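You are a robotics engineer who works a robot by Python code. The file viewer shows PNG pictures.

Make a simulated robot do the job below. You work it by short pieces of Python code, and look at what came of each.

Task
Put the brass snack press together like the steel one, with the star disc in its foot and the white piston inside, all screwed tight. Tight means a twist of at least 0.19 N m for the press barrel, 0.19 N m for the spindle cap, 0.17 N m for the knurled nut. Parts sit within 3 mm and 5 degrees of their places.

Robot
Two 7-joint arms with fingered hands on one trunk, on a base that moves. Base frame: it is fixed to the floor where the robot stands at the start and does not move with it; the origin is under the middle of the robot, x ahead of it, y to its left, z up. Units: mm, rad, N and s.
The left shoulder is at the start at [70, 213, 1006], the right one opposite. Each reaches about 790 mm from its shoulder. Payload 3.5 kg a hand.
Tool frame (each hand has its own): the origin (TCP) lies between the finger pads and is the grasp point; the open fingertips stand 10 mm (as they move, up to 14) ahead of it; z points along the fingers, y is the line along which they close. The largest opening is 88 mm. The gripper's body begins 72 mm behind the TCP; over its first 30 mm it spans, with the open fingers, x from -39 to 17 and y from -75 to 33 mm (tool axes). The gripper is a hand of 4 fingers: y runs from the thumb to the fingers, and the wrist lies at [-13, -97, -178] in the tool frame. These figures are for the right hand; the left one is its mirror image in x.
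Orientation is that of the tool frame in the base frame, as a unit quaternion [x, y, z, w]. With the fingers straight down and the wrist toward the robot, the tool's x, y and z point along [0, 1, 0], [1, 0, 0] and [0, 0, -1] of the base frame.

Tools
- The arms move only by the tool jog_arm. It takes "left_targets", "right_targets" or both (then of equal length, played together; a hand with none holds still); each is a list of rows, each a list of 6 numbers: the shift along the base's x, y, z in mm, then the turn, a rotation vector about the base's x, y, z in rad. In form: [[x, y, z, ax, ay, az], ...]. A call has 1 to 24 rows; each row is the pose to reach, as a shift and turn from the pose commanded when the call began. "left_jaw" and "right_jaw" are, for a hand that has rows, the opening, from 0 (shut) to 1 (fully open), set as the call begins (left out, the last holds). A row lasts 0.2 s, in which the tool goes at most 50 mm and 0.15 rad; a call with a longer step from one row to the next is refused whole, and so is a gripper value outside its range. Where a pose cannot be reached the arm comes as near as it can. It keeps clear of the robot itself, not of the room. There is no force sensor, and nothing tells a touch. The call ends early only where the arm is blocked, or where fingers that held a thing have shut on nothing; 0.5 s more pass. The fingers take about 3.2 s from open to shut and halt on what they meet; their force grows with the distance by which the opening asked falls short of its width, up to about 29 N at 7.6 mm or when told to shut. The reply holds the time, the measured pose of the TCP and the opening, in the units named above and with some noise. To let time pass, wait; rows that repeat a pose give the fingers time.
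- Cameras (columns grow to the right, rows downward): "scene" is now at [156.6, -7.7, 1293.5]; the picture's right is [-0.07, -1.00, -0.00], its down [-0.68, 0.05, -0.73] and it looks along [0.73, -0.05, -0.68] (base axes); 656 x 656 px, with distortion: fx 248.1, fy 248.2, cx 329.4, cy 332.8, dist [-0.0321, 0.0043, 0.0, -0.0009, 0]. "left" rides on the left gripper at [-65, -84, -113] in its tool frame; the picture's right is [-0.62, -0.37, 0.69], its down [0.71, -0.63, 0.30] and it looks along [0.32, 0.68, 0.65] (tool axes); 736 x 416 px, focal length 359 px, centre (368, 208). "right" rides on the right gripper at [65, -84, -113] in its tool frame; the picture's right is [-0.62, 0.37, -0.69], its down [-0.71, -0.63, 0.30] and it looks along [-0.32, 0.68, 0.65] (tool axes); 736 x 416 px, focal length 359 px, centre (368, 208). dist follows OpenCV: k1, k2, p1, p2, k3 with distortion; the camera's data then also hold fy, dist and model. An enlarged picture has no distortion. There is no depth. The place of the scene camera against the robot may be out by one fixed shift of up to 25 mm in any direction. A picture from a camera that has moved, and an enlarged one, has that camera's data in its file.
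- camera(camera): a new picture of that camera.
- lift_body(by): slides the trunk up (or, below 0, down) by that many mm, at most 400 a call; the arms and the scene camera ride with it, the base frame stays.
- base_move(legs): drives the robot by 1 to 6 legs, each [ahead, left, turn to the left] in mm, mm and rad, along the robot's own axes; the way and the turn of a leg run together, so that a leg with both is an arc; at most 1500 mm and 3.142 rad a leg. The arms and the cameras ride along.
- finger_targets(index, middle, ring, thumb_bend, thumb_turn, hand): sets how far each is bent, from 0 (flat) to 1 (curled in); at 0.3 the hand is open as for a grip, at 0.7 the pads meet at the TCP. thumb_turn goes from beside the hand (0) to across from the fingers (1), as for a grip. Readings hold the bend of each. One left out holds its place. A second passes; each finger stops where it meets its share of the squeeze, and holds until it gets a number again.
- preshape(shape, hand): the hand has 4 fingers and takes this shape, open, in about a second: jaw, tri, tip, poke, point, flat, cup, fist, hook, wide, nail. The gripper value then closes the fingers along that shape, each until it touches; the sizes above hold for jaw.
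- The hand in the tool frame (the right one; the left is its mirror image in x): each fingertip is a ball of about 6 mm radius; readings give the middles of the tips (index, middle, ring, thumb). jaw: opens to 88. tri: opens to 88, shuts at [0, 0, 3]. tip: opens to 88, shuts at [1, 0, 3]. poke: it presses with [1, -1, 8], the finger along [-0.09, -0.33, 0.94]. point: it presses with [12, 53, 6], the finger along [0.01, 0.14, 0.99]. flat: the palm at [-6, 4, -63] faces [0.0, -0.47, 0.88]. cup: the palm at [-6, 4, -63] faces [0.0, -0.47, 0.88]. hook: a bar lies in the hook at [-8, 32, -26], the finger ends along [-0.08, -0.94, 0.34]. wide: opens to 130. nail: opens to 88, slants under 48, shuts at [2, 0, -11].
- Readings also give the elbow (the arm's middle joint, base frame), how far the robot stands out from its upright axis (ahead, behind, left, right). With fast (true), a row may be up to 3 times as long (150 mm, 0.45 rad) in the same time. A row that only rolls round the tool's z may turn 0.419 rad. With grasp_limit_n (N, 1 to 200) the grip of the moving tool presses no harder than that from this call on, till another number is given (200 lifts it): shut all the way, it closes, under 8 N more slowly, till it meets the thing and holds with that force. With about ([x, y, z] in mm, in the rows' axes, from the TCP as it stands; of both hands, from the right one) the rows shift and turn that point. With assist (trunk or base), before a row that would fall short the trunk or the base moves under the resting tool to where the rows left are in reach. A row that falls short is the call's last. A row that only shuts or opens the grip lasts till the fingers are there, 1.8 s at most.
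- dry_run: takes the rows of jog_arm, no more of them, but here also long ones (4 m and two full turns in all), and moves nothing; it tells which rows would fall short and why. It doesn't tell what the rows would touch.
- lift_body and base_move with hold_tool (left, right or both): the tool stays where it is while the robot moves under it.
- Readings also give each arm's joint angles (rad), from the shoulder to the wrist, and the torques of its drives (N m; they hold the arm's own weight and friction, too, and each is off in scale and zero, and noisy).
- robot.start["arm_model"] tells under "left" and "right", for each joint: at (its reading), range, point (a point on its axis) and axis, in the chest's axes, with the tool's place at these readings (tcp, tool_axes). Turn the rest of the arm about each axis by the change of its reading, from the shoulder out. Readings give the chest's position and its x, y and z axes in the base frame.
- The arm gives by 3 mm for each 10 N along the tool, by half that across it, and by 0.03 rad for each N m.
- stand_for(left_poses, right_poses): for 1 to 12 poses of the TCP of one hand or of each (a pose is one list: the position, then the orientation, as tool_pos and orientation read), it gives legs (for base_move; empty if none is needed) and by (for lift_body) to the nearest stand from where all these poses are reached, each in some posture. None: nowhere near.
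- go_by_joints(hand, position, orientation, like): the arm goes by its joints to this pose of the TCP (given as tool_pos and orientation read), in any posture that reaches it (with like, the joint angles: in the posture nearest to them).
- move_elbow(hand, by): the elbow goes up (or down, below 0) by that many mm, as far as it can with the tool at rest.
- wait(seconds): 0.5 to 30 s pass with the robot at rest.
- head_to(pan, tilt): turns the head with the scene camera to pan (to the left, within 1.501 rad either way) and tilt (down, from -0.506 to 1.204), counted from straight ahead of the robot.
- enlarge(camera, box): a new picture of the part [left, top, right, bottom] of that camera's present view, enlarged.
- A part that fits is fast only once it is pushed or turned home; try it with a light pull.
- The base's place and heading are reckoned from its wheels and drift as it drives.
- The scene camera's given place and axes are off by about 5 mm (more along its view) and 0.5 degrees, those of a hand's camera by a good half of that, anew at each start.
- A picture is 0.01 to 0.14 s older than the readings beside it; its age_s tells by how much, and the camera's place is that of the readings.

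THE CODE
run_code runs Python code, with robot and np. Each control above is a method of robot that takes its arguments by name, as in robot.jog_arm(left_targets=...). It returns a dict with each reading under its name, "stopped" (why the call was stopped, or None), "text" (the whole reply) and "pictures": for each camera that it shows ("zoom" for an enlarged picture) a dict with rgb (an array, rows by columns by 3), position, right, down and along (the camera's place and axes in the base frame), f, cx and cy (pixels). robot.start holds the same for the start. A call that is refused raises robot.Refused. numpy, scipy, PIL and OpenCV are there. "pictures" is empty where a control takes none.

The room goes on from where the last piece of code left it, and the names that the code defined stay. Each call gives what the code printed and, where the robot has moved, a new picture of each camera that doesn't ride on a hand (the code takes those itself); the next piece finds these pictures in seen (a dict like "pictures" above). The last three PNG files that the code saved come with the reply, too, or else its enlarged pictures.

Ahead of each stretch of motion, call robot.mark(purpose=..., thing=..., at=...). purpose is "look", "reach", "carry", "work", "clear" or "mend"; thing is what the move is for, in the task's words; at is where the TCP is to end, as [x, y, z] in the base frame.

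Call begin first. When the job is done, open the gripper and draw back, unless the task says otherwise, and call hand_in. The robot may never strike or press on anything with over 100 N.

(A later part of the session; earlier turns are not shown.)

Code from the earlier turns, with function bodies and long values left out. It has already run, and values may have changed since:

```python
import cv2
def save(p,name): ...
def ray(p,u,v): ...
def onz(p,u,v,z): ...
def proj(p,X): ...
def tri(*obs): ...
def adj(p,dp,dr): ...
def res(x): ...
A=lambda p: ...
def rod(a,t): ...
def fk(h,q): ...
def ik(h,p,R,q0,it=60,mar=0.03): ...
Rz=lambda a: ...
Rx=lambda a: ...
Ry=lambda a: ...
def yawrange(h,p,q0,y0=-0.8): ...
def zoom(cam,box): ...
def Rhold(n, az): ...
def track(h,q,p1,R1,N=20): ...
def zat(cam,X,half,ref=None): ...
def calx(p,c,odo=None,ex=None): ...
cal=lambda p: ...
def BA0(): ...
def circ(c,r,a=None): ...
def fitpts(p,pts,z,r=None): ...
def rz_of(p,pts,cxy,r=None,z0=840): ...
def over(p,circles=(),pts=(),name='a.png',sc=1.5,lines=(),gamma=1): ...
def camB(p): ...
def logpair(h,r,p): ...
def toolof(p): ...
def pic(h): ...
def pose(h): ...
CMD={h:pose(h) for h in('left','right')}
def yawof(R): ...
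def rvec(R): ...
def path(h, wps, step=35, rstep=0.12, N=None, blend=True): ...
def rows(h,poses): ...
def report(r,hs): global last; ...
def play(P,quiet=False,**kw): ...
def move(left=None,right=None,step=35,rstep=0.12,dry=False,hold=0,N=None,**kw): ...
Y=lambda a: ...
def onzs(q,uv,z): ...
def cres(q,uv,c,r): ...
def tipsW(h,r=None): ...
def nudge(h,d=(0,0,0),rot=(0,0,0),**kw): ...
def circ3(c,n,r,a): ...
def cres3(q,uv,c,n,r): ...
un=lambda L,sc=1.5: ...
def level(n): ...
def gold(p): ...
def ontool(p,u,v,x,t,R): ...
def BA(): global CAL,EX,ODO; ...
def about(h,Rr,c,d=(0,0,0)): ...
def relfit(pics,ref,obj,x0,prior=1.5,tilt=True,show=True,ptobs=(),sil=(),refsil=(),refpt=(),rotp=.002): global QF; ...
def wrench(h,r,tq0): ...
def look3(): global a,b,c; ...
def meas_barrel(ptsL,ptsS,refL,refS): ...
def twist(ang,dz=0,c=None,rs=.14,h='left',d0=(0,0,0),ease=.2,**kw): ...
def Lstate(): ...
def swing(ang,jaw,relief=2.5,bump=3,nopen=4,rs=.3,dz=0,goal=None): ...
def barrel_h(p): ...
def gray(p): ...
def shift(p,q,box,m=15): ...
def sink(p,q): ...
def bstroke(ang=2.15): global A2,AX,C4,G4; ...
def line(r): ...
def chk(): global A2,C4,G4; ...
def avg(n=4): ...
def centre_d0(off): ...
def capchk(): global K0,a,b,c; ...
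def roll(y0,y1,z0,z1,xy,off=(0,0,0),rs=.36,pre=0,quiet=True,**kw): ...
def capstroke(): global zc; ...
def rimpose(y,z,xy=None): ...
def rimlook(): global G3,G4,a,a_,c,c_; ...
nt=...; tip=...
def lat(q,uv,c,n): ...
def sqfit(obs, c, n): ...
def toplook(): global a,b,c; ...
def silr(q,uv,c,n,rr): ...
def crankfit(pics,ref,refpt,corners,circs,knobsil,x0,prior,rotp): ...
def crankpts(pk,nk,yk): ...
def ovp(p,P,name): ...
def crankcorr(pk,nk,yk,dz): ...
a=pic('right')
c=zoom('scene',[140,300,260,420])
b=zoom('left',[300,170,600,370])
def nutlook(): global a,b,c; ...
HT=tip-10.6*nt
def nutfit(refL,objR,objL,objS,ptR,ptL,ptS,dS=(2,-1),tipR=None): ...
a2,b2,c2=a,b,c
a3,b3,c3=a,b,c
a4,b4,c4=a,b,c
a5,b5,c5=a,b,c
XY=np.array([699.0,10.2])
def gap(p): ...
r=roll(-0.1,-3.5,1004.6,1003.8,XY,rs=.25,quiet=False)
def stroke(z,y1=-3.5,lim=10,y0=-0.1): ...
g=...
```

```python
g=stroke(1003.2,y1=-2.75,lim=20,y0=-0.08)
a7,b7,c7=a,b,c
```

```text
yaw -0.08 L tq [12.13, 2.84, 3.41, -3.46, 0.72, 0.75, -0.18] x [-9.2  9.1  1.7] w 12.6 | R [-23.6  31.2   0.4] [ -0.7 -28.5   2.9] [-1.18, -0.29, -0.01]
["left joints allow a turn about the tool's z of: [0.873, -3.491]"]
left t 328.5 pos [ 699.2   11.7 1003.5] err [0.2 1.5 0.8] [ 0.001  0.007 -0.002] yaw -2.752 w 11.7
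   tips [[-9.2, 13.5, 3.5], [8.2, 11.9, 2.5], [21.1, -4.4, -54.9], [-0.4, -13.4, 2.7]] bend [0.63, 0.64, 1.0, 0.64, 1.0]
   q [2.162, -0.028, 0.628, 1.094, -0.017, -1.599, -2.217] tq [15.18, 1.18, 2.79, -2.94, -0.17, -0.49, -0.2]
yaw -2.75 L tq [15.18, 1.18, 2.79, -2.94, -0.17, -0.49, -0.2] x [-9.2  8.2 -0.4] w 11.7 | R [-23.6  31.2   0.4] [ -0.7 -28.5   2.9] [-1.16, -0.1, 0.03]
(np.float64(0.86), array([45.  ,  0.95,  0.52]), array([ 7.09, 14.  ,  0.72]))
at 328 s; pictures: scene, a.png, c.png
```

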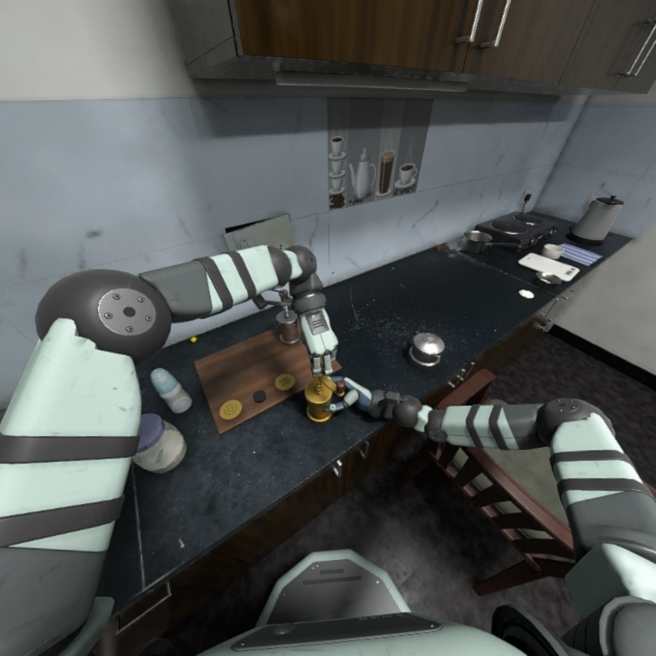

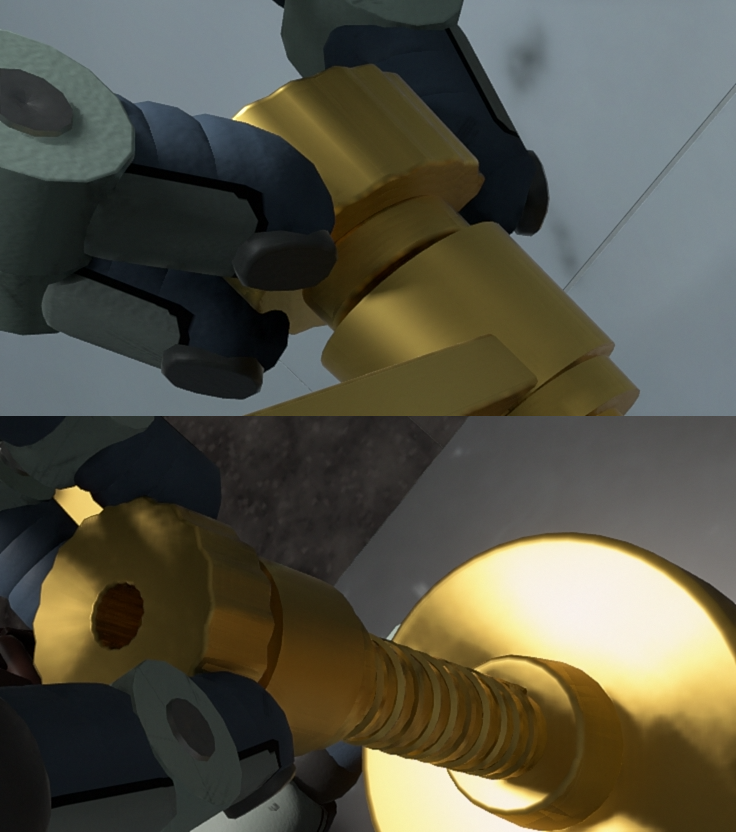

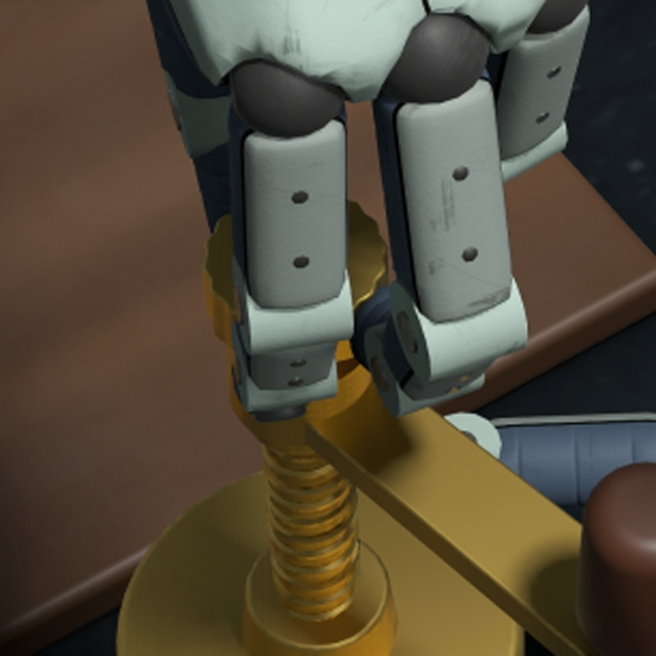

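```python
y=-2.75
for y1 in (-3.05,-3.3,-3.55):
    z=CMD['left'][0][2]
    r=roll(y,y1,z,z-0.03,XY,rs=.145);y=y1;line(r)
    if r['left_joint torques'][6]<-0.36:break
nutlook();print(gap(a));a8,b8,c8=a,b,c
```

```text
yaw -3.05 L tq [15.61, 2.97, 2.04, -3.2, 0.12, -0.26, -0.14] x [-9.2  8.2 -2.2] w 11.8 | R [-23.6  31.2   0.4] [ -0.7 -28.5   2.9] [-1.24, -0.3, -0.02]
yaw 2.98 L tq [16.8, 2.59, 1.59, -4.05, -0.05, 0.07, -0.27] x [-4.5  7.3 -1.6] w 11.9 | R [-23.6  31.2   0.4] [ -0.7 -28.5   2.9] [-1.0, -0.31, 0.03]
yaw 2.73 L tq [15.51, 2.41, 1.66, -3.48, 0.09, -0.1, -0.23] x [-6.   7.3 -0.9] w 11.9 | R [-23.6  31.2   0.4] [ -0.7 -28.5   2.9] [-1.09, -0.2, -0.06]
(np.float64(0.05), array([22.99, 17.01,  0.76]), array([-1.18,  2.37,  0.98]))
at 331 s; pictures: scene, a.png, c.png
```

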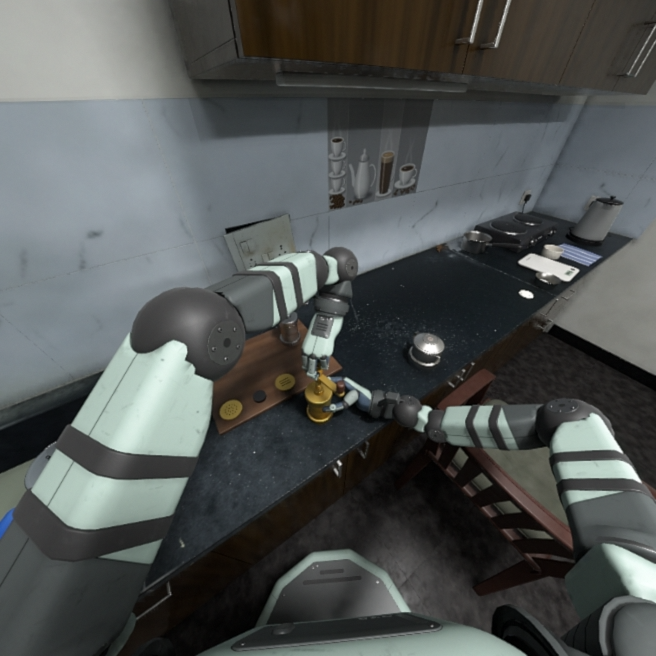

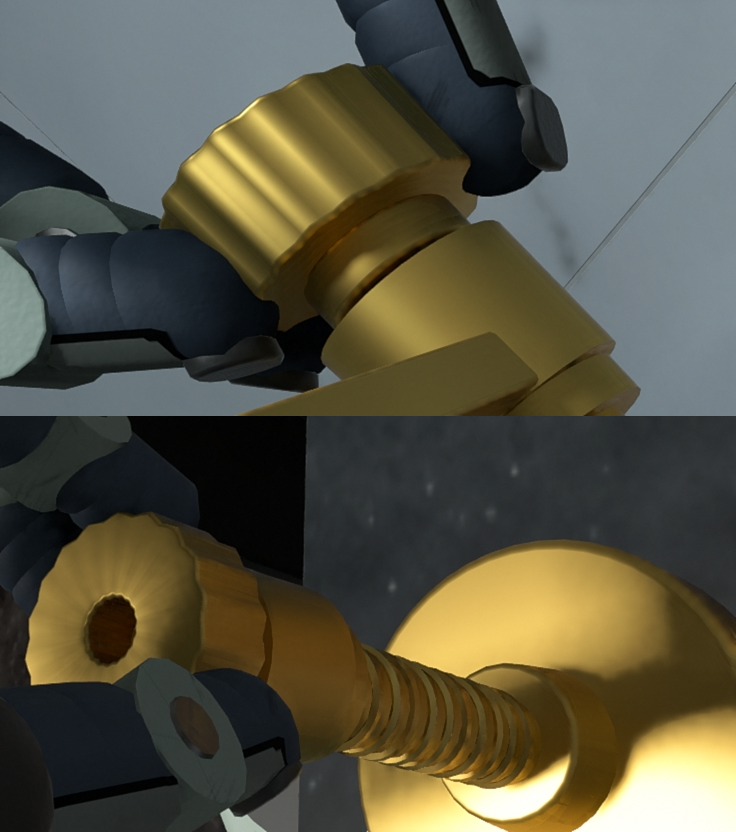

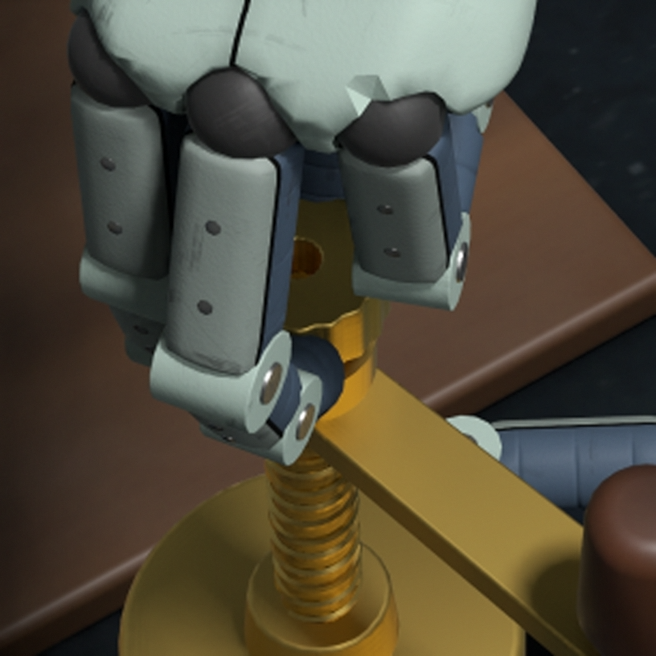

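```python
nudge('left',left_jaw=0.37,quiet=True)
XY=np.array([698.7,10.4])
r=roll(-3.55,-0.7,1002.8,1002.8,XY,quiet=False);line(r)
nutlook();print(gap(a));a9,b9,c9=a,b,c
```

```text
["left joints allow a turn about the tool's z of: [2.967, -1.571]"]
left t 335.2 pos [ 700.1    9.7 1004.8] err [ 1.4 -0.7  2. ] [-0.001  0.002  0.   ] yaw -0.7 w 32.8
   tips [[-6.5, 21.9, 3.0], [6.9, 23.3, 2.3], [21.8, -5.5, -46.6], [0.0, -23.1, 1.9]] bend [0.55, 0.55, 0.95, 0.55, 1.0]
   q [2.361, 0.393, 1.014, 1.972, 0.663, -0.072, -0.611] tq [12.15, 0.61, 4.5, -2.76, -0.21, 0.25, -0.17]
yaw -0.7 L tq [12.15, 0.61, 4.5, -2.76, -0.21, 0.25, -0.17] x [-6.5  6.9  0. ] w 32.8 | R [-22.8  31.1   0. ] [ -0.7 -28.5   2.9] [-1.22, -0.27, -0.04]
(np.float64(-0.03), array([22.37, 19.31,  0.76]), array([-1.08,  2.54,  0.99]))
at 335 s; pictures: scene, a.png, c.png
```

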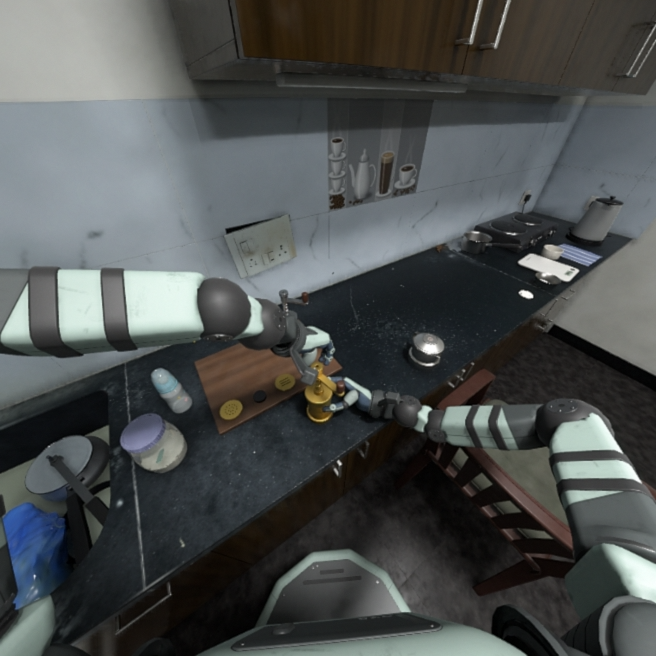

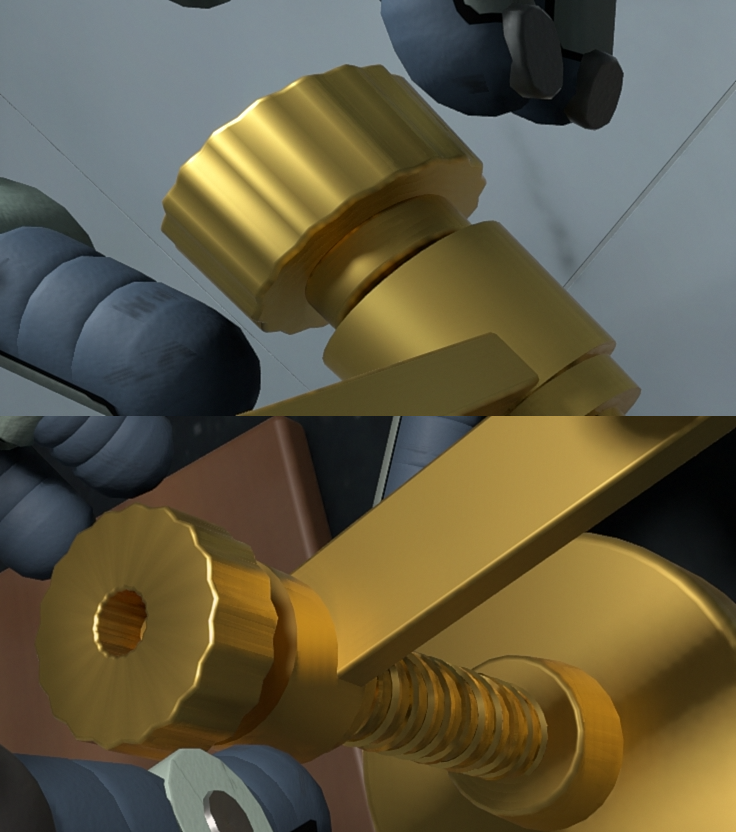

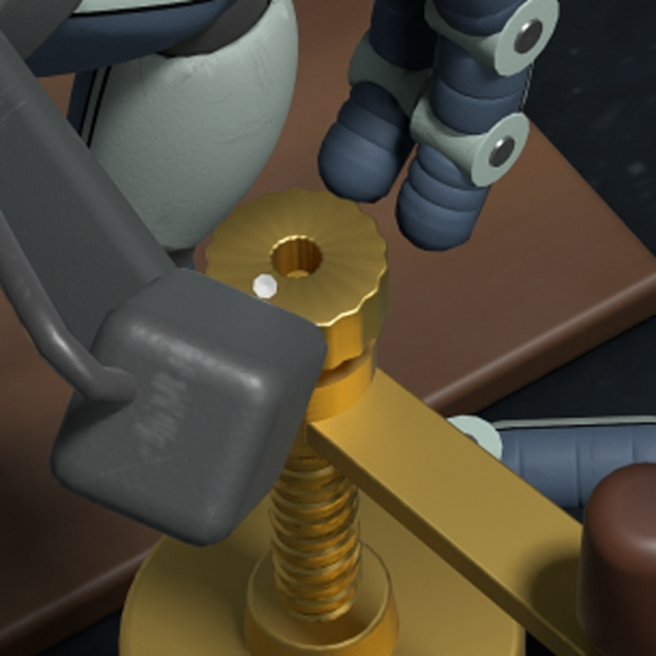

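```python
r=nudge('left',left_jaw=0,grasp_limit_n=23,quiet=True);line(r)
nutlook();S=[(-0.7,a,b,c,r)]
y=-0.7
for y1 in (-0.84,-0.98,-1.12,-1.26):
    z=CMD['left'][0][2]
    r=play({'left':[(np.r_[XY,z],Y(y1))]},quiet=True);y=y1;line(r);nutlook();S.append((y,a,b,c,r))
    if r['left_joint torques'][6]<-0.42:break
def sheet(S):
    save(np.vstack([np.hstack([s[1]['rgb'][30:400,120:600],s[2]['rgb'][30:400,0:400]]) for s in S]),'a.png');save(S[-1][3],'c.png')
sheet(S)
```

```text
yaw -0.7 L tq [12.49, 0.23, 4.83, -2.3, -0.23, 0.07, -0.15] x [-7.1  7.4  1.2] w 14.3 | R [-22.8  31.1   0. ] [ -0.7 -28.5   2.9] [-1.25, -0.14, -0.03]
yaw -0.84 L tq [12.1, 0.25, 4.67, -1.88, -0.28, -0.09, -0.15] x [-7.1  7.6  0.4] w 14.2 | R [-22.8  31.1   0. ] [ -0.7 -28.5   2.9] [-1.25, -0.14, -0.03]
yaw -0.98 L tq [12.23, -0.97, 4.7, -1.83, -0.39, -0.14, -0.21] x [-5.9  7.1  0.4] w 14.1 | R [-24.9  31.2   0. ] [ -0.7 -28.5   2.9] [-1.08, -0.15, -0.04]
yaw -1.12 L tq [11.98, -0.44, 4.86, -1.28, -0.47, -0.44, -0.17] x [-5.9  8.2  0.4] w 14.2 | R [-24.9  31.2   0. ] [ -0.7 -28.5   2.9] [-1.08, 0.03, 0.01]
yaw -1.26 L tq [13.0, -0.95, 5.63, -1.65, -0.73, -0.26, -0.13] x [-5.9  8.2  0.4] w 13.3 | R [-24.9  31.2   0. ] [ -0.7 -28.5   2.9] [-1.07, 0.04, 0.0]
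at 339 s; pictures: scene, a.png, c.png
```

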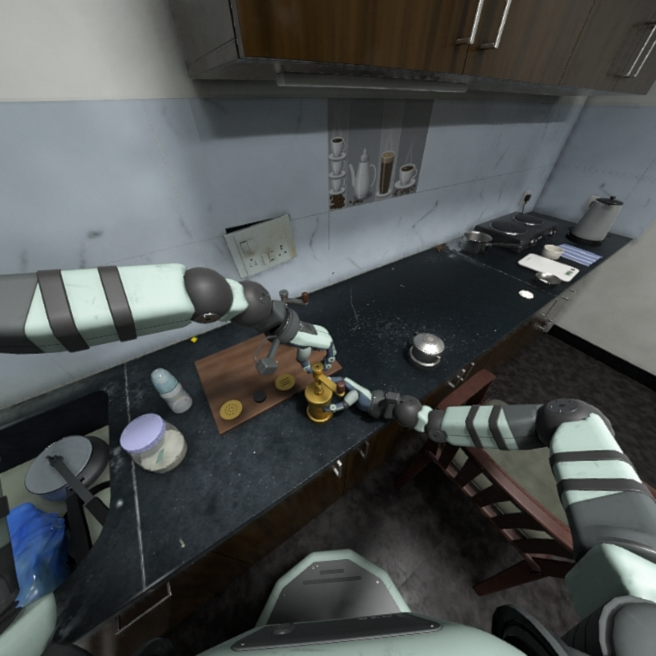

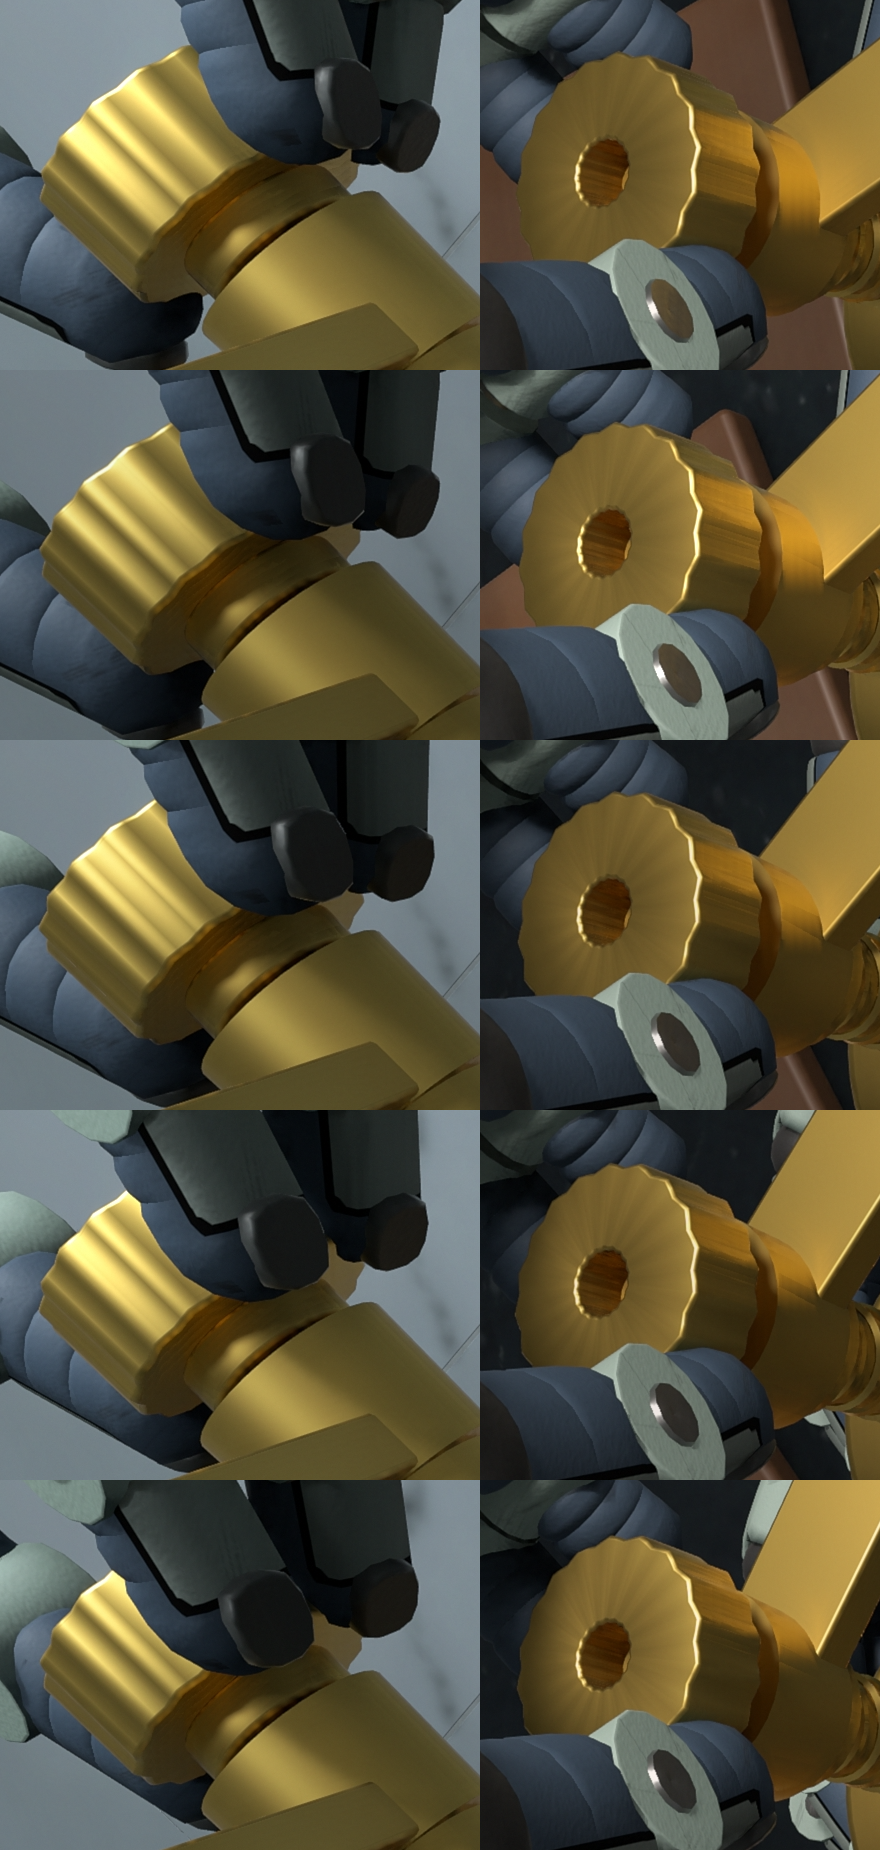

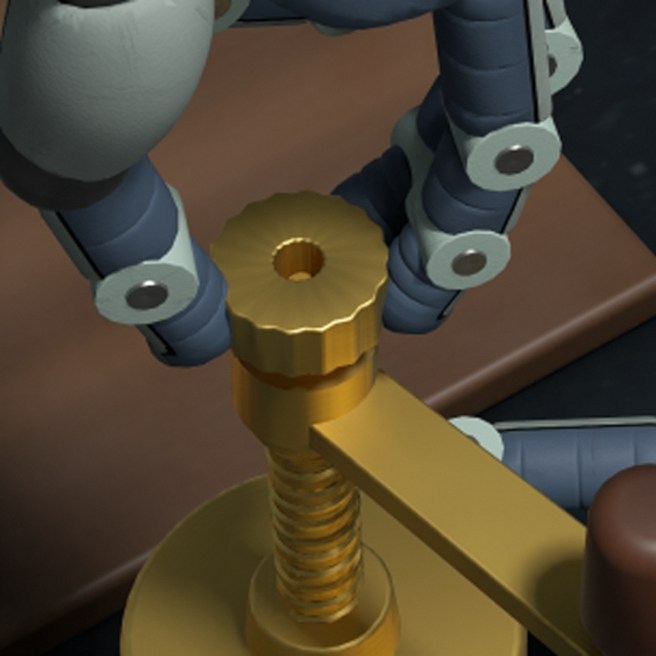

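```python
S=S[-1:]
for y1 in (-1.52,-1.78,-2.04,-2.30):
    z=CMD['left'][0][2]
    r=play({'left':[(np.r_[XY,z],Y((y+y1)/2)),(np.r_[XY,z-.03],Y(y1))]},quiet=True);y=y1;line(r);nutlook();S.append((y,a,b,c,r))
    if r['left_joint torques'][6]<-0.33:break
sheet(S)
```

```text
yaw -1.52 L tq [13.77, -0.68, 4.99, -2.2, -0.65, -0.3, -0.15] x [-5.9  8.2  0.4] w 13.6 | R [-24.9  31.2   0. ] [ -0.7 -28.5   2.9] [-1.14, -0.03, -0.01]
yaw -1.78 L tq [14.67, -0.23, 4.93, -2.52, -0.55, -0.43, -0.17] x [-5.9  8.2  0.4] w 13.7 | R [-24.9  31.2   0. ] [ -0.7 -28.5   2.9] [-1.15, -0.17, 0.02]
yaw -2.04 L tq [16.03, 1.15, 4.78, -2.2, -0.25, -0.39, -0.07] x [-5.9  8.2  0.4] w 13.7 | R [-24.9  31.2   0. ] [ -0.7 -28.5   2.9] [-1.16, -0.17, 0.0]
yaw -2.3 L tq [14.9, 0.88, 3.58, -2.66, -0.25, -0.48, -0.18] x [-5.9  8.2  1.3] w 13.4 | R [-24.9  31.2   0. ] [ -0.7 -28.5   2.9] [-1.24, -0.05, 0.0]
at 342 s; pictures: scene, a.png, c.png
```

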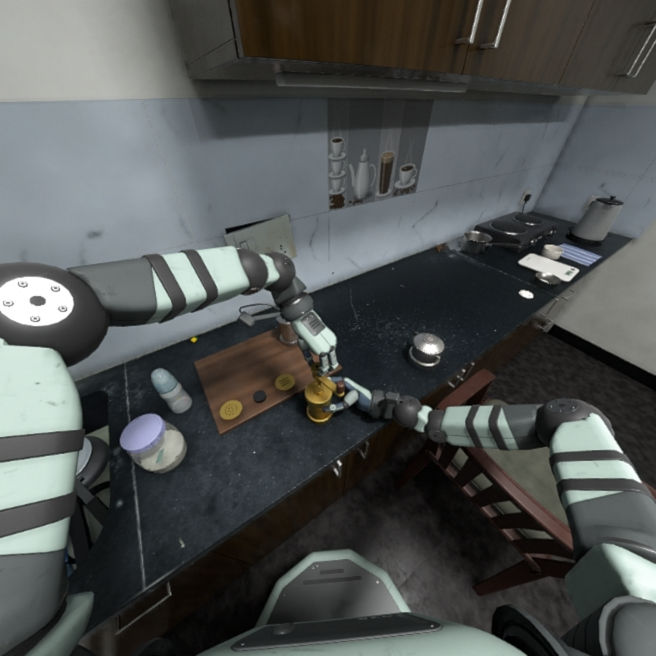

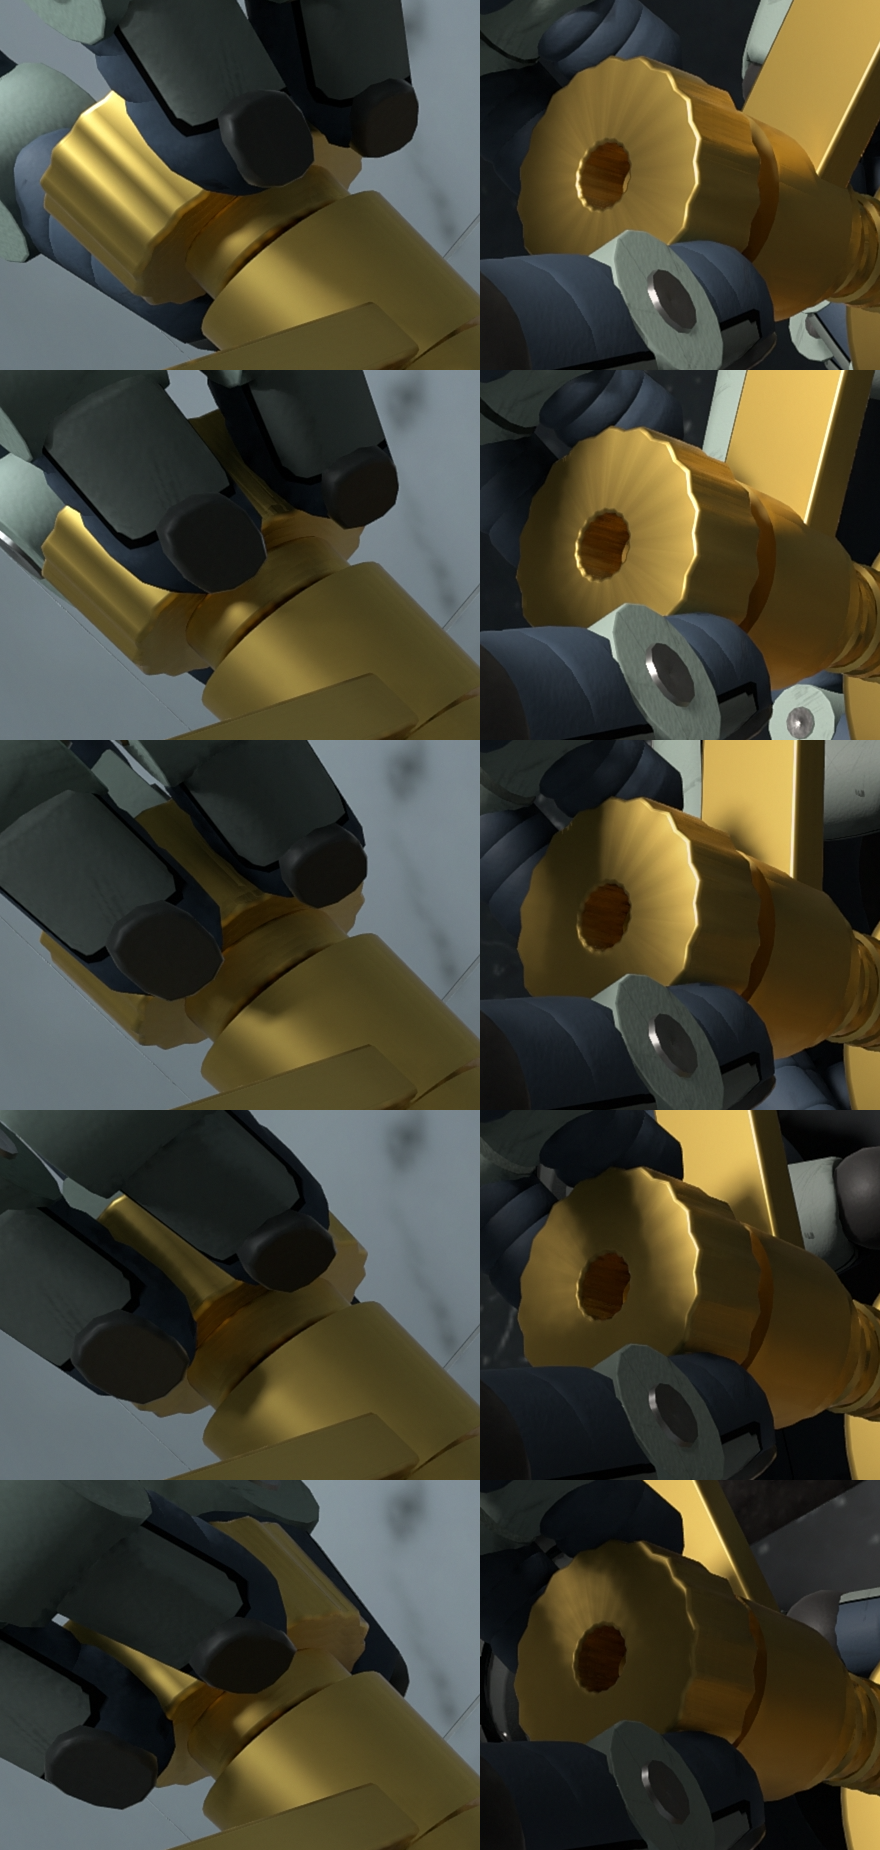

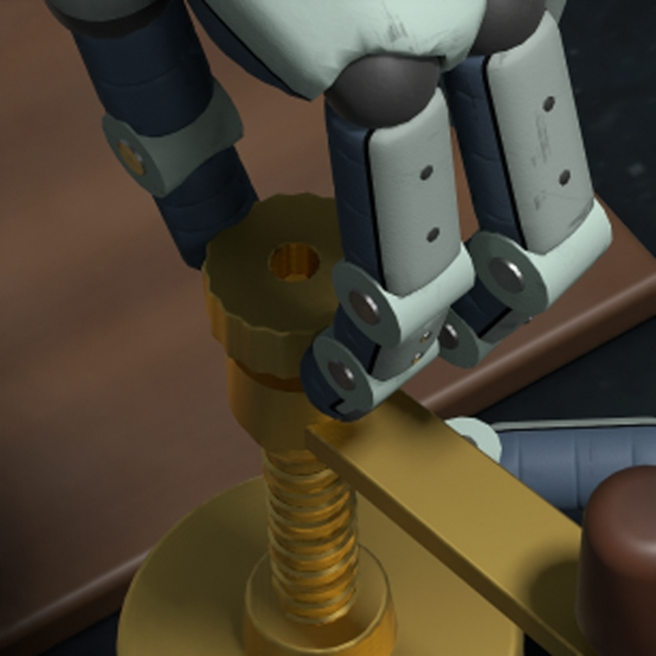

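```python
S=S[-1:]
for y1 in (-2.56,-2.82,-3.08,-3.33,-3.55):
    z=CMD['left'][0][2]
    r=play({'left':[(np.r_[XY,z],Y((y+y1)/2)),(np.r_[XY,z-.03],Y(y1))]},quiet=True);y=y1;line(r);nutlook();S.append((y,a,b,c,r))
    if r['left_joint torques'][6]<-0.36:break
sheet(S[-5:])
```

```text
yaw -2.56 L tq [15.85, 1.75, 3.25, -3.08, -0.06, -0.61, -0.11] x [-5.9  8.2  0.6] w 13.4 | R [-23.7  31.7   0.3] [ -0.3 -28.7   1.6] [-1.19, 0.05, -0.06]
yaw -2.82 L tq [16.76, 2.56, 2.24, -4.17, -0.09, -0.46, -0.18] x [-5.9  8.2 -0.8] w 13.2 | R [-23.7  31.7   0.3] [ -0.3 -28.7   1.6] [-1.3, -0.12, 0.01]
yaw -3.08 L tq [17.18, 2.63, 1.63, -3.76, 0.02, -0.57, -0.12] x [-7.9  8.2 -0.8] w 13.1 | R [-23.7  31.7   0.3] [ -0.3 -28.7   1.6] [-1.23, -0.2, 0.0]
yaw 2.95 L tq [17.89, 3.67, 0.94, -4.48, 0.04, -0.47, -0.17] x [-7.9  8.2  2. ] w 14.3 | R [-23.7  31.7   0.3] [ -0.3 -28.7   1.6] [-1.12, -0.13, -0.06]
yaw 2.73 L tq [17.25, 3.72, 0.73, -4.44, 0.09, -0.39, -0.19] x [-7.9  8.2  2. ] w 14.3 | R [-23.7  31.7   0.3] [ -0.3 -28.7   1.6] [-1.31, -0.33, -0.01]
at 346 s; pictures: scene, a.png, c.png
```

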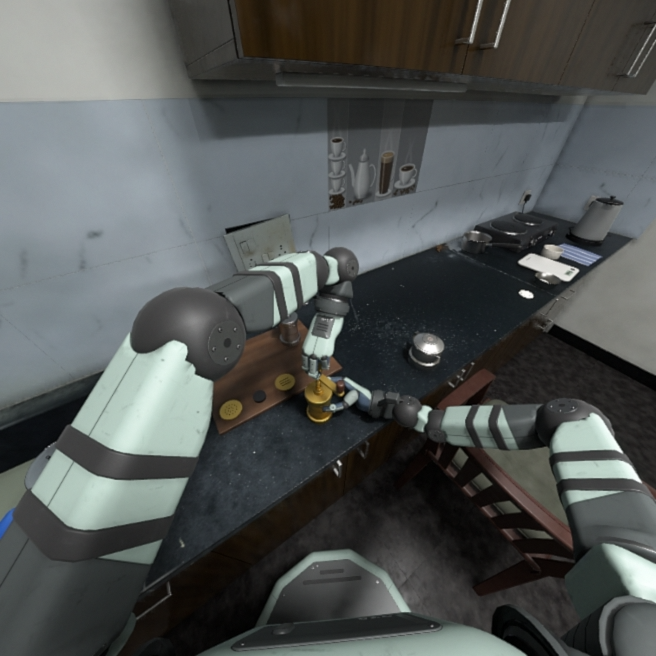

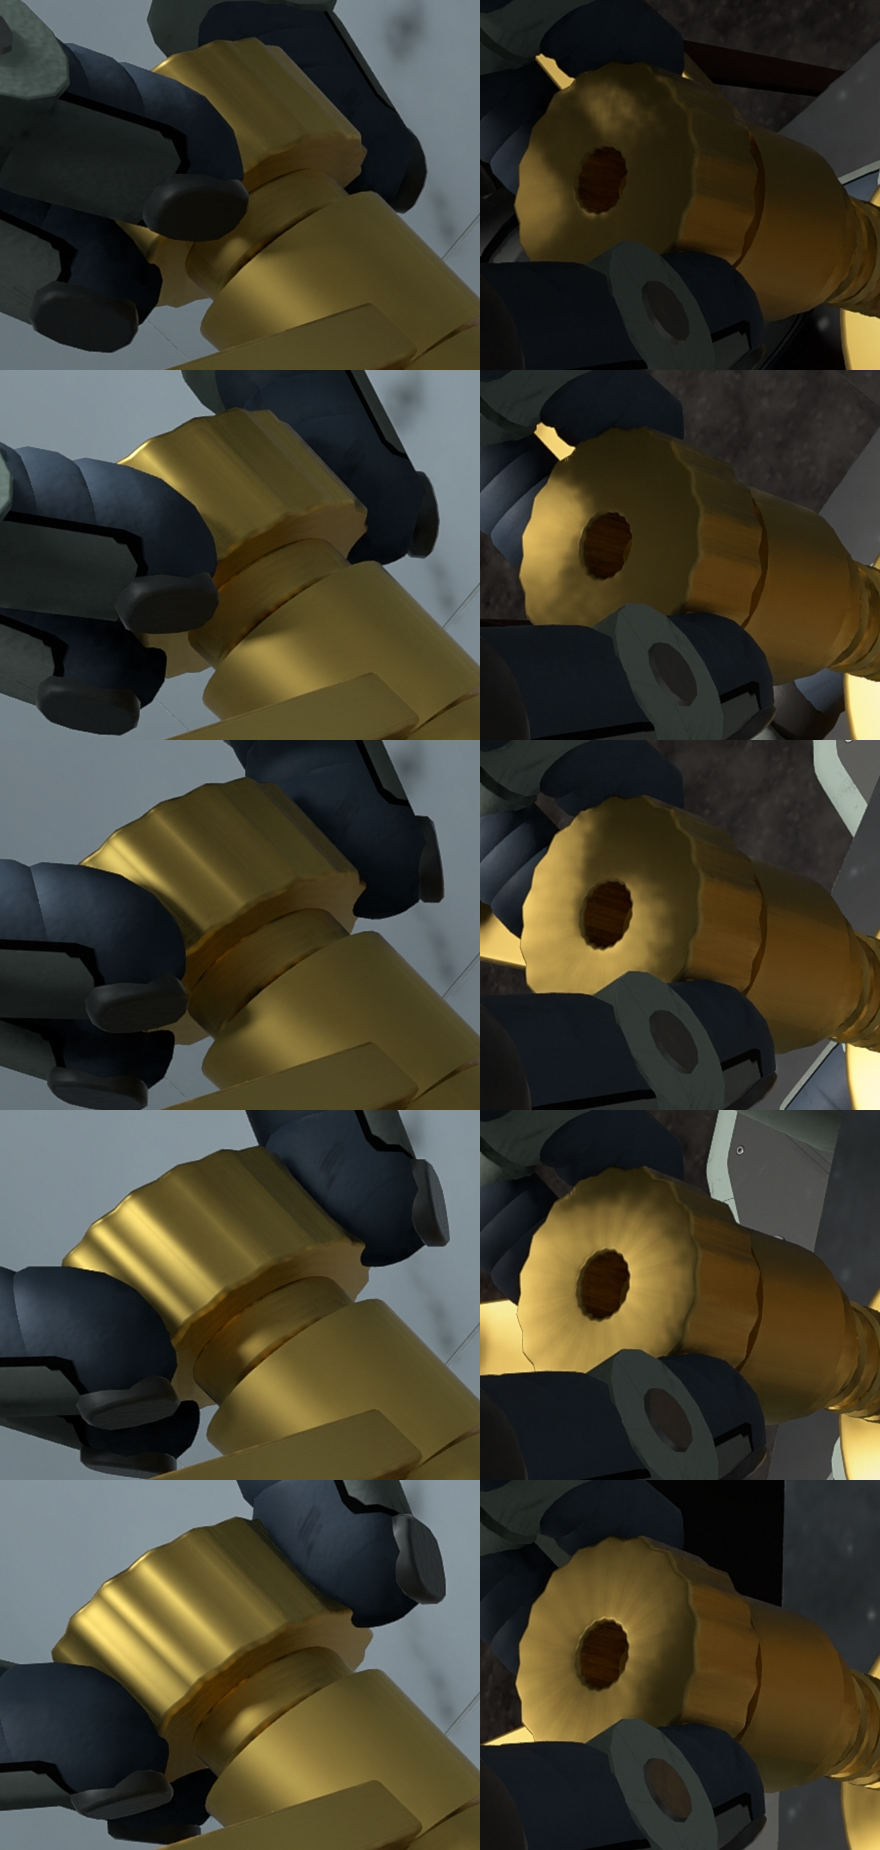

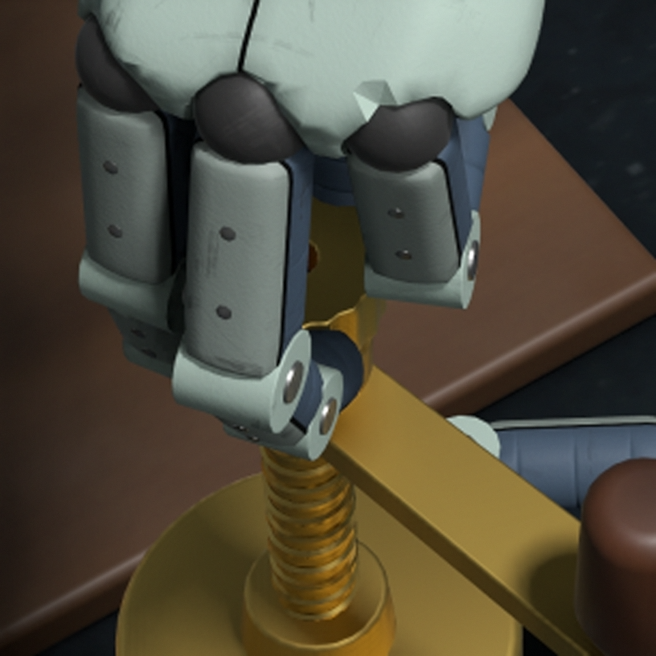

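```python
print(gap(a))
z1=zoom('right',[75,35,195,103]);save(z1,'a.png')
q=cal(z1);d=tip-nt*10.5-np.array(q['position']);print(d,np.degrees(np.arctan2(d[2],np.hypot(*d[:2]))),HT)
z2=zat('scene',np.array([959,97,1010.]),22) if False else None
```

```text
(np.float64(-0.47), array([31.61, 19.  ,  0.69]), array([1.72, 0.72, 0.98]))
[ 47.668 142.73   40.96 ] 15.226638307926969 [699.685  10.152 991.001]
at 346 s; pictures: a.png
```

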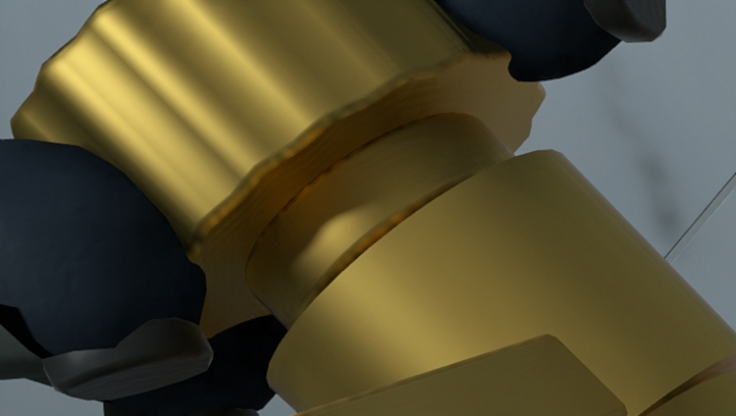

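```python
XY=np.array([698.8,10.3])
g=stroke(1002.4,y1=-1.1,lim=23,y0=-0.08)
y=-1.1;S=[(y,a,b,c,r)]
for y1 in np.arange(-1.36,-3.56,-0.27):
    z=CMD['left'][0][2]
    r=play({'left':[(np.r_[XY,z],Y((y+y1)/2)),(np.r_[XY,z-.03],Y(y1))]},quiet=True);y=y1;line(r);nutlook();S.append((y,a,b,c,r))
    if r['left_joint torques'][6]<-0.31:break
sheet(S[-5:])
```

```text
yaw -0.08 L tq [12.31, 2.01, 3.65, -3.11, 0.62, 0.38, -0.17] x [-7.8  6.6 -0.4] w 14.7 | R [-23.9  30.5   0.6] [ -0.3 -28.7   1.6] [-1.28, -0.21, -0.01]
["left joints allow a turn about the tool's z of: [2.618, -1.92]"]
left t 353.5 pos [ 699.3   10.3 1005.8] err [ 0.5 -0.   3.6] [-0.001  0.001 -0.001] yaw -1.101 w 13.1
   tips [[-8.6, 11.9, 2.9], [4.1, 12.7, 3.1], [21.1, -3.4, -55.9], [-1.1, -16.4, 2.5]] bend [0.64, 0.63, 1.0, 0.61, 1.0]
   q [2.299, 0.457, 0.997, 1.868, 0.515, -0.305, -1.056] tq [13.14, 0.44, 4.97, -2.75, -0.42, 0.19, -0.23]
yaw -1.1 L tq [13.14, 0.44, 4.97, -2.75, -0.42, 0.19, -0.23] x [-8.6  4.1 -1.1] w 13.1 | R [-23.9  30.5   0.6] [ -0.3 -28.7   1.6] [-1.07, -0.01, 0.0]
(np.float64(-0.69), array([22.6 , 31.66,  0.43]), array([1.3 , 1.22, 0.97]))
yaw -1.36 L tq [14.05, -0.3, 5.09, -2.96, -0.46, 0.12, -0.24] x [-8.6  4.2 -0.1] w 13.1 | R [-23.9  30.5   0.6] [ -0.3 -28.7   1.6] [-1.11, -0.06, 0.01]
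yaw -1.63 L tq [14.96, 0.02, 5.39, -3.11, -0.65, 0.42, -0.2] x [-8.6  7.2 -0.1] w 13.3 | R [-23.9  30.5   0.6] [ -0.3 -28.7   1.6] [-1.06, -0.34, -0.01]
yaw -1.9 L tq [15.38, 0.45, 4.88, -3.57, -0.59, 0.19, -0.28] x [-8.6  6.9 -2.8] w 13.2 | R [-23.   30.6   0.5] [ -0.3 -28.7   1.6] [-1.18, -0.35, 0.0]
yaw -2.17 L tq [15.83, 0.88, 4.5, -3.95, -0.57, 0.06, -0.28] x [-8.6  5.7 -3.2] w 12.7 | R [-23.   30.6   0.5] [ -0.3 -28.7   1.6] [-1.11, -0.34, -0.05]
yaw -2.44 L tq [16.26, 1.41, 3.67, -4.15, -0.38, 0.03, -0.28] x [-8.6  5.7  0.2] w 12.7 | R [-23.   30.6   0.5] [ -0.3 -28.7   1.6] [-1.07, -0.32, -0.05]
yaw -2.71 L tq [17.32, 2.28, 3.04, -3.87, -0.24, 0.17, -0.26] x [-8.6  6.   0.2] w 12.7 | R [-23.   30.6   0.5] [ -0.3 -28.7   1.6] [-1.06, -0.49, -0.04]
yaw -2.98 L tq [16.09, 1.63, 2.31, -4.14, -0.12, 0.23, -0.3] x [-8.6  7.1  0.2] w 12.7 | R [-23.   30.6   0.5] [ -0.3 -28.7   1.6] [-0.99, -0.45, -0.08]
yaw 3.03 L tq [16.41, 1.8, 1.88, -3.8, -0.1, 0.19, -0.32] x [-8.6  7.1  0.2] w 12.8 | R [-23.   30.6   0.5] [ -0.3 -28.7   1.6] [-1.06, -0.42, -0.02]
at 360 s; pictures: scene, a.png, c.png
```

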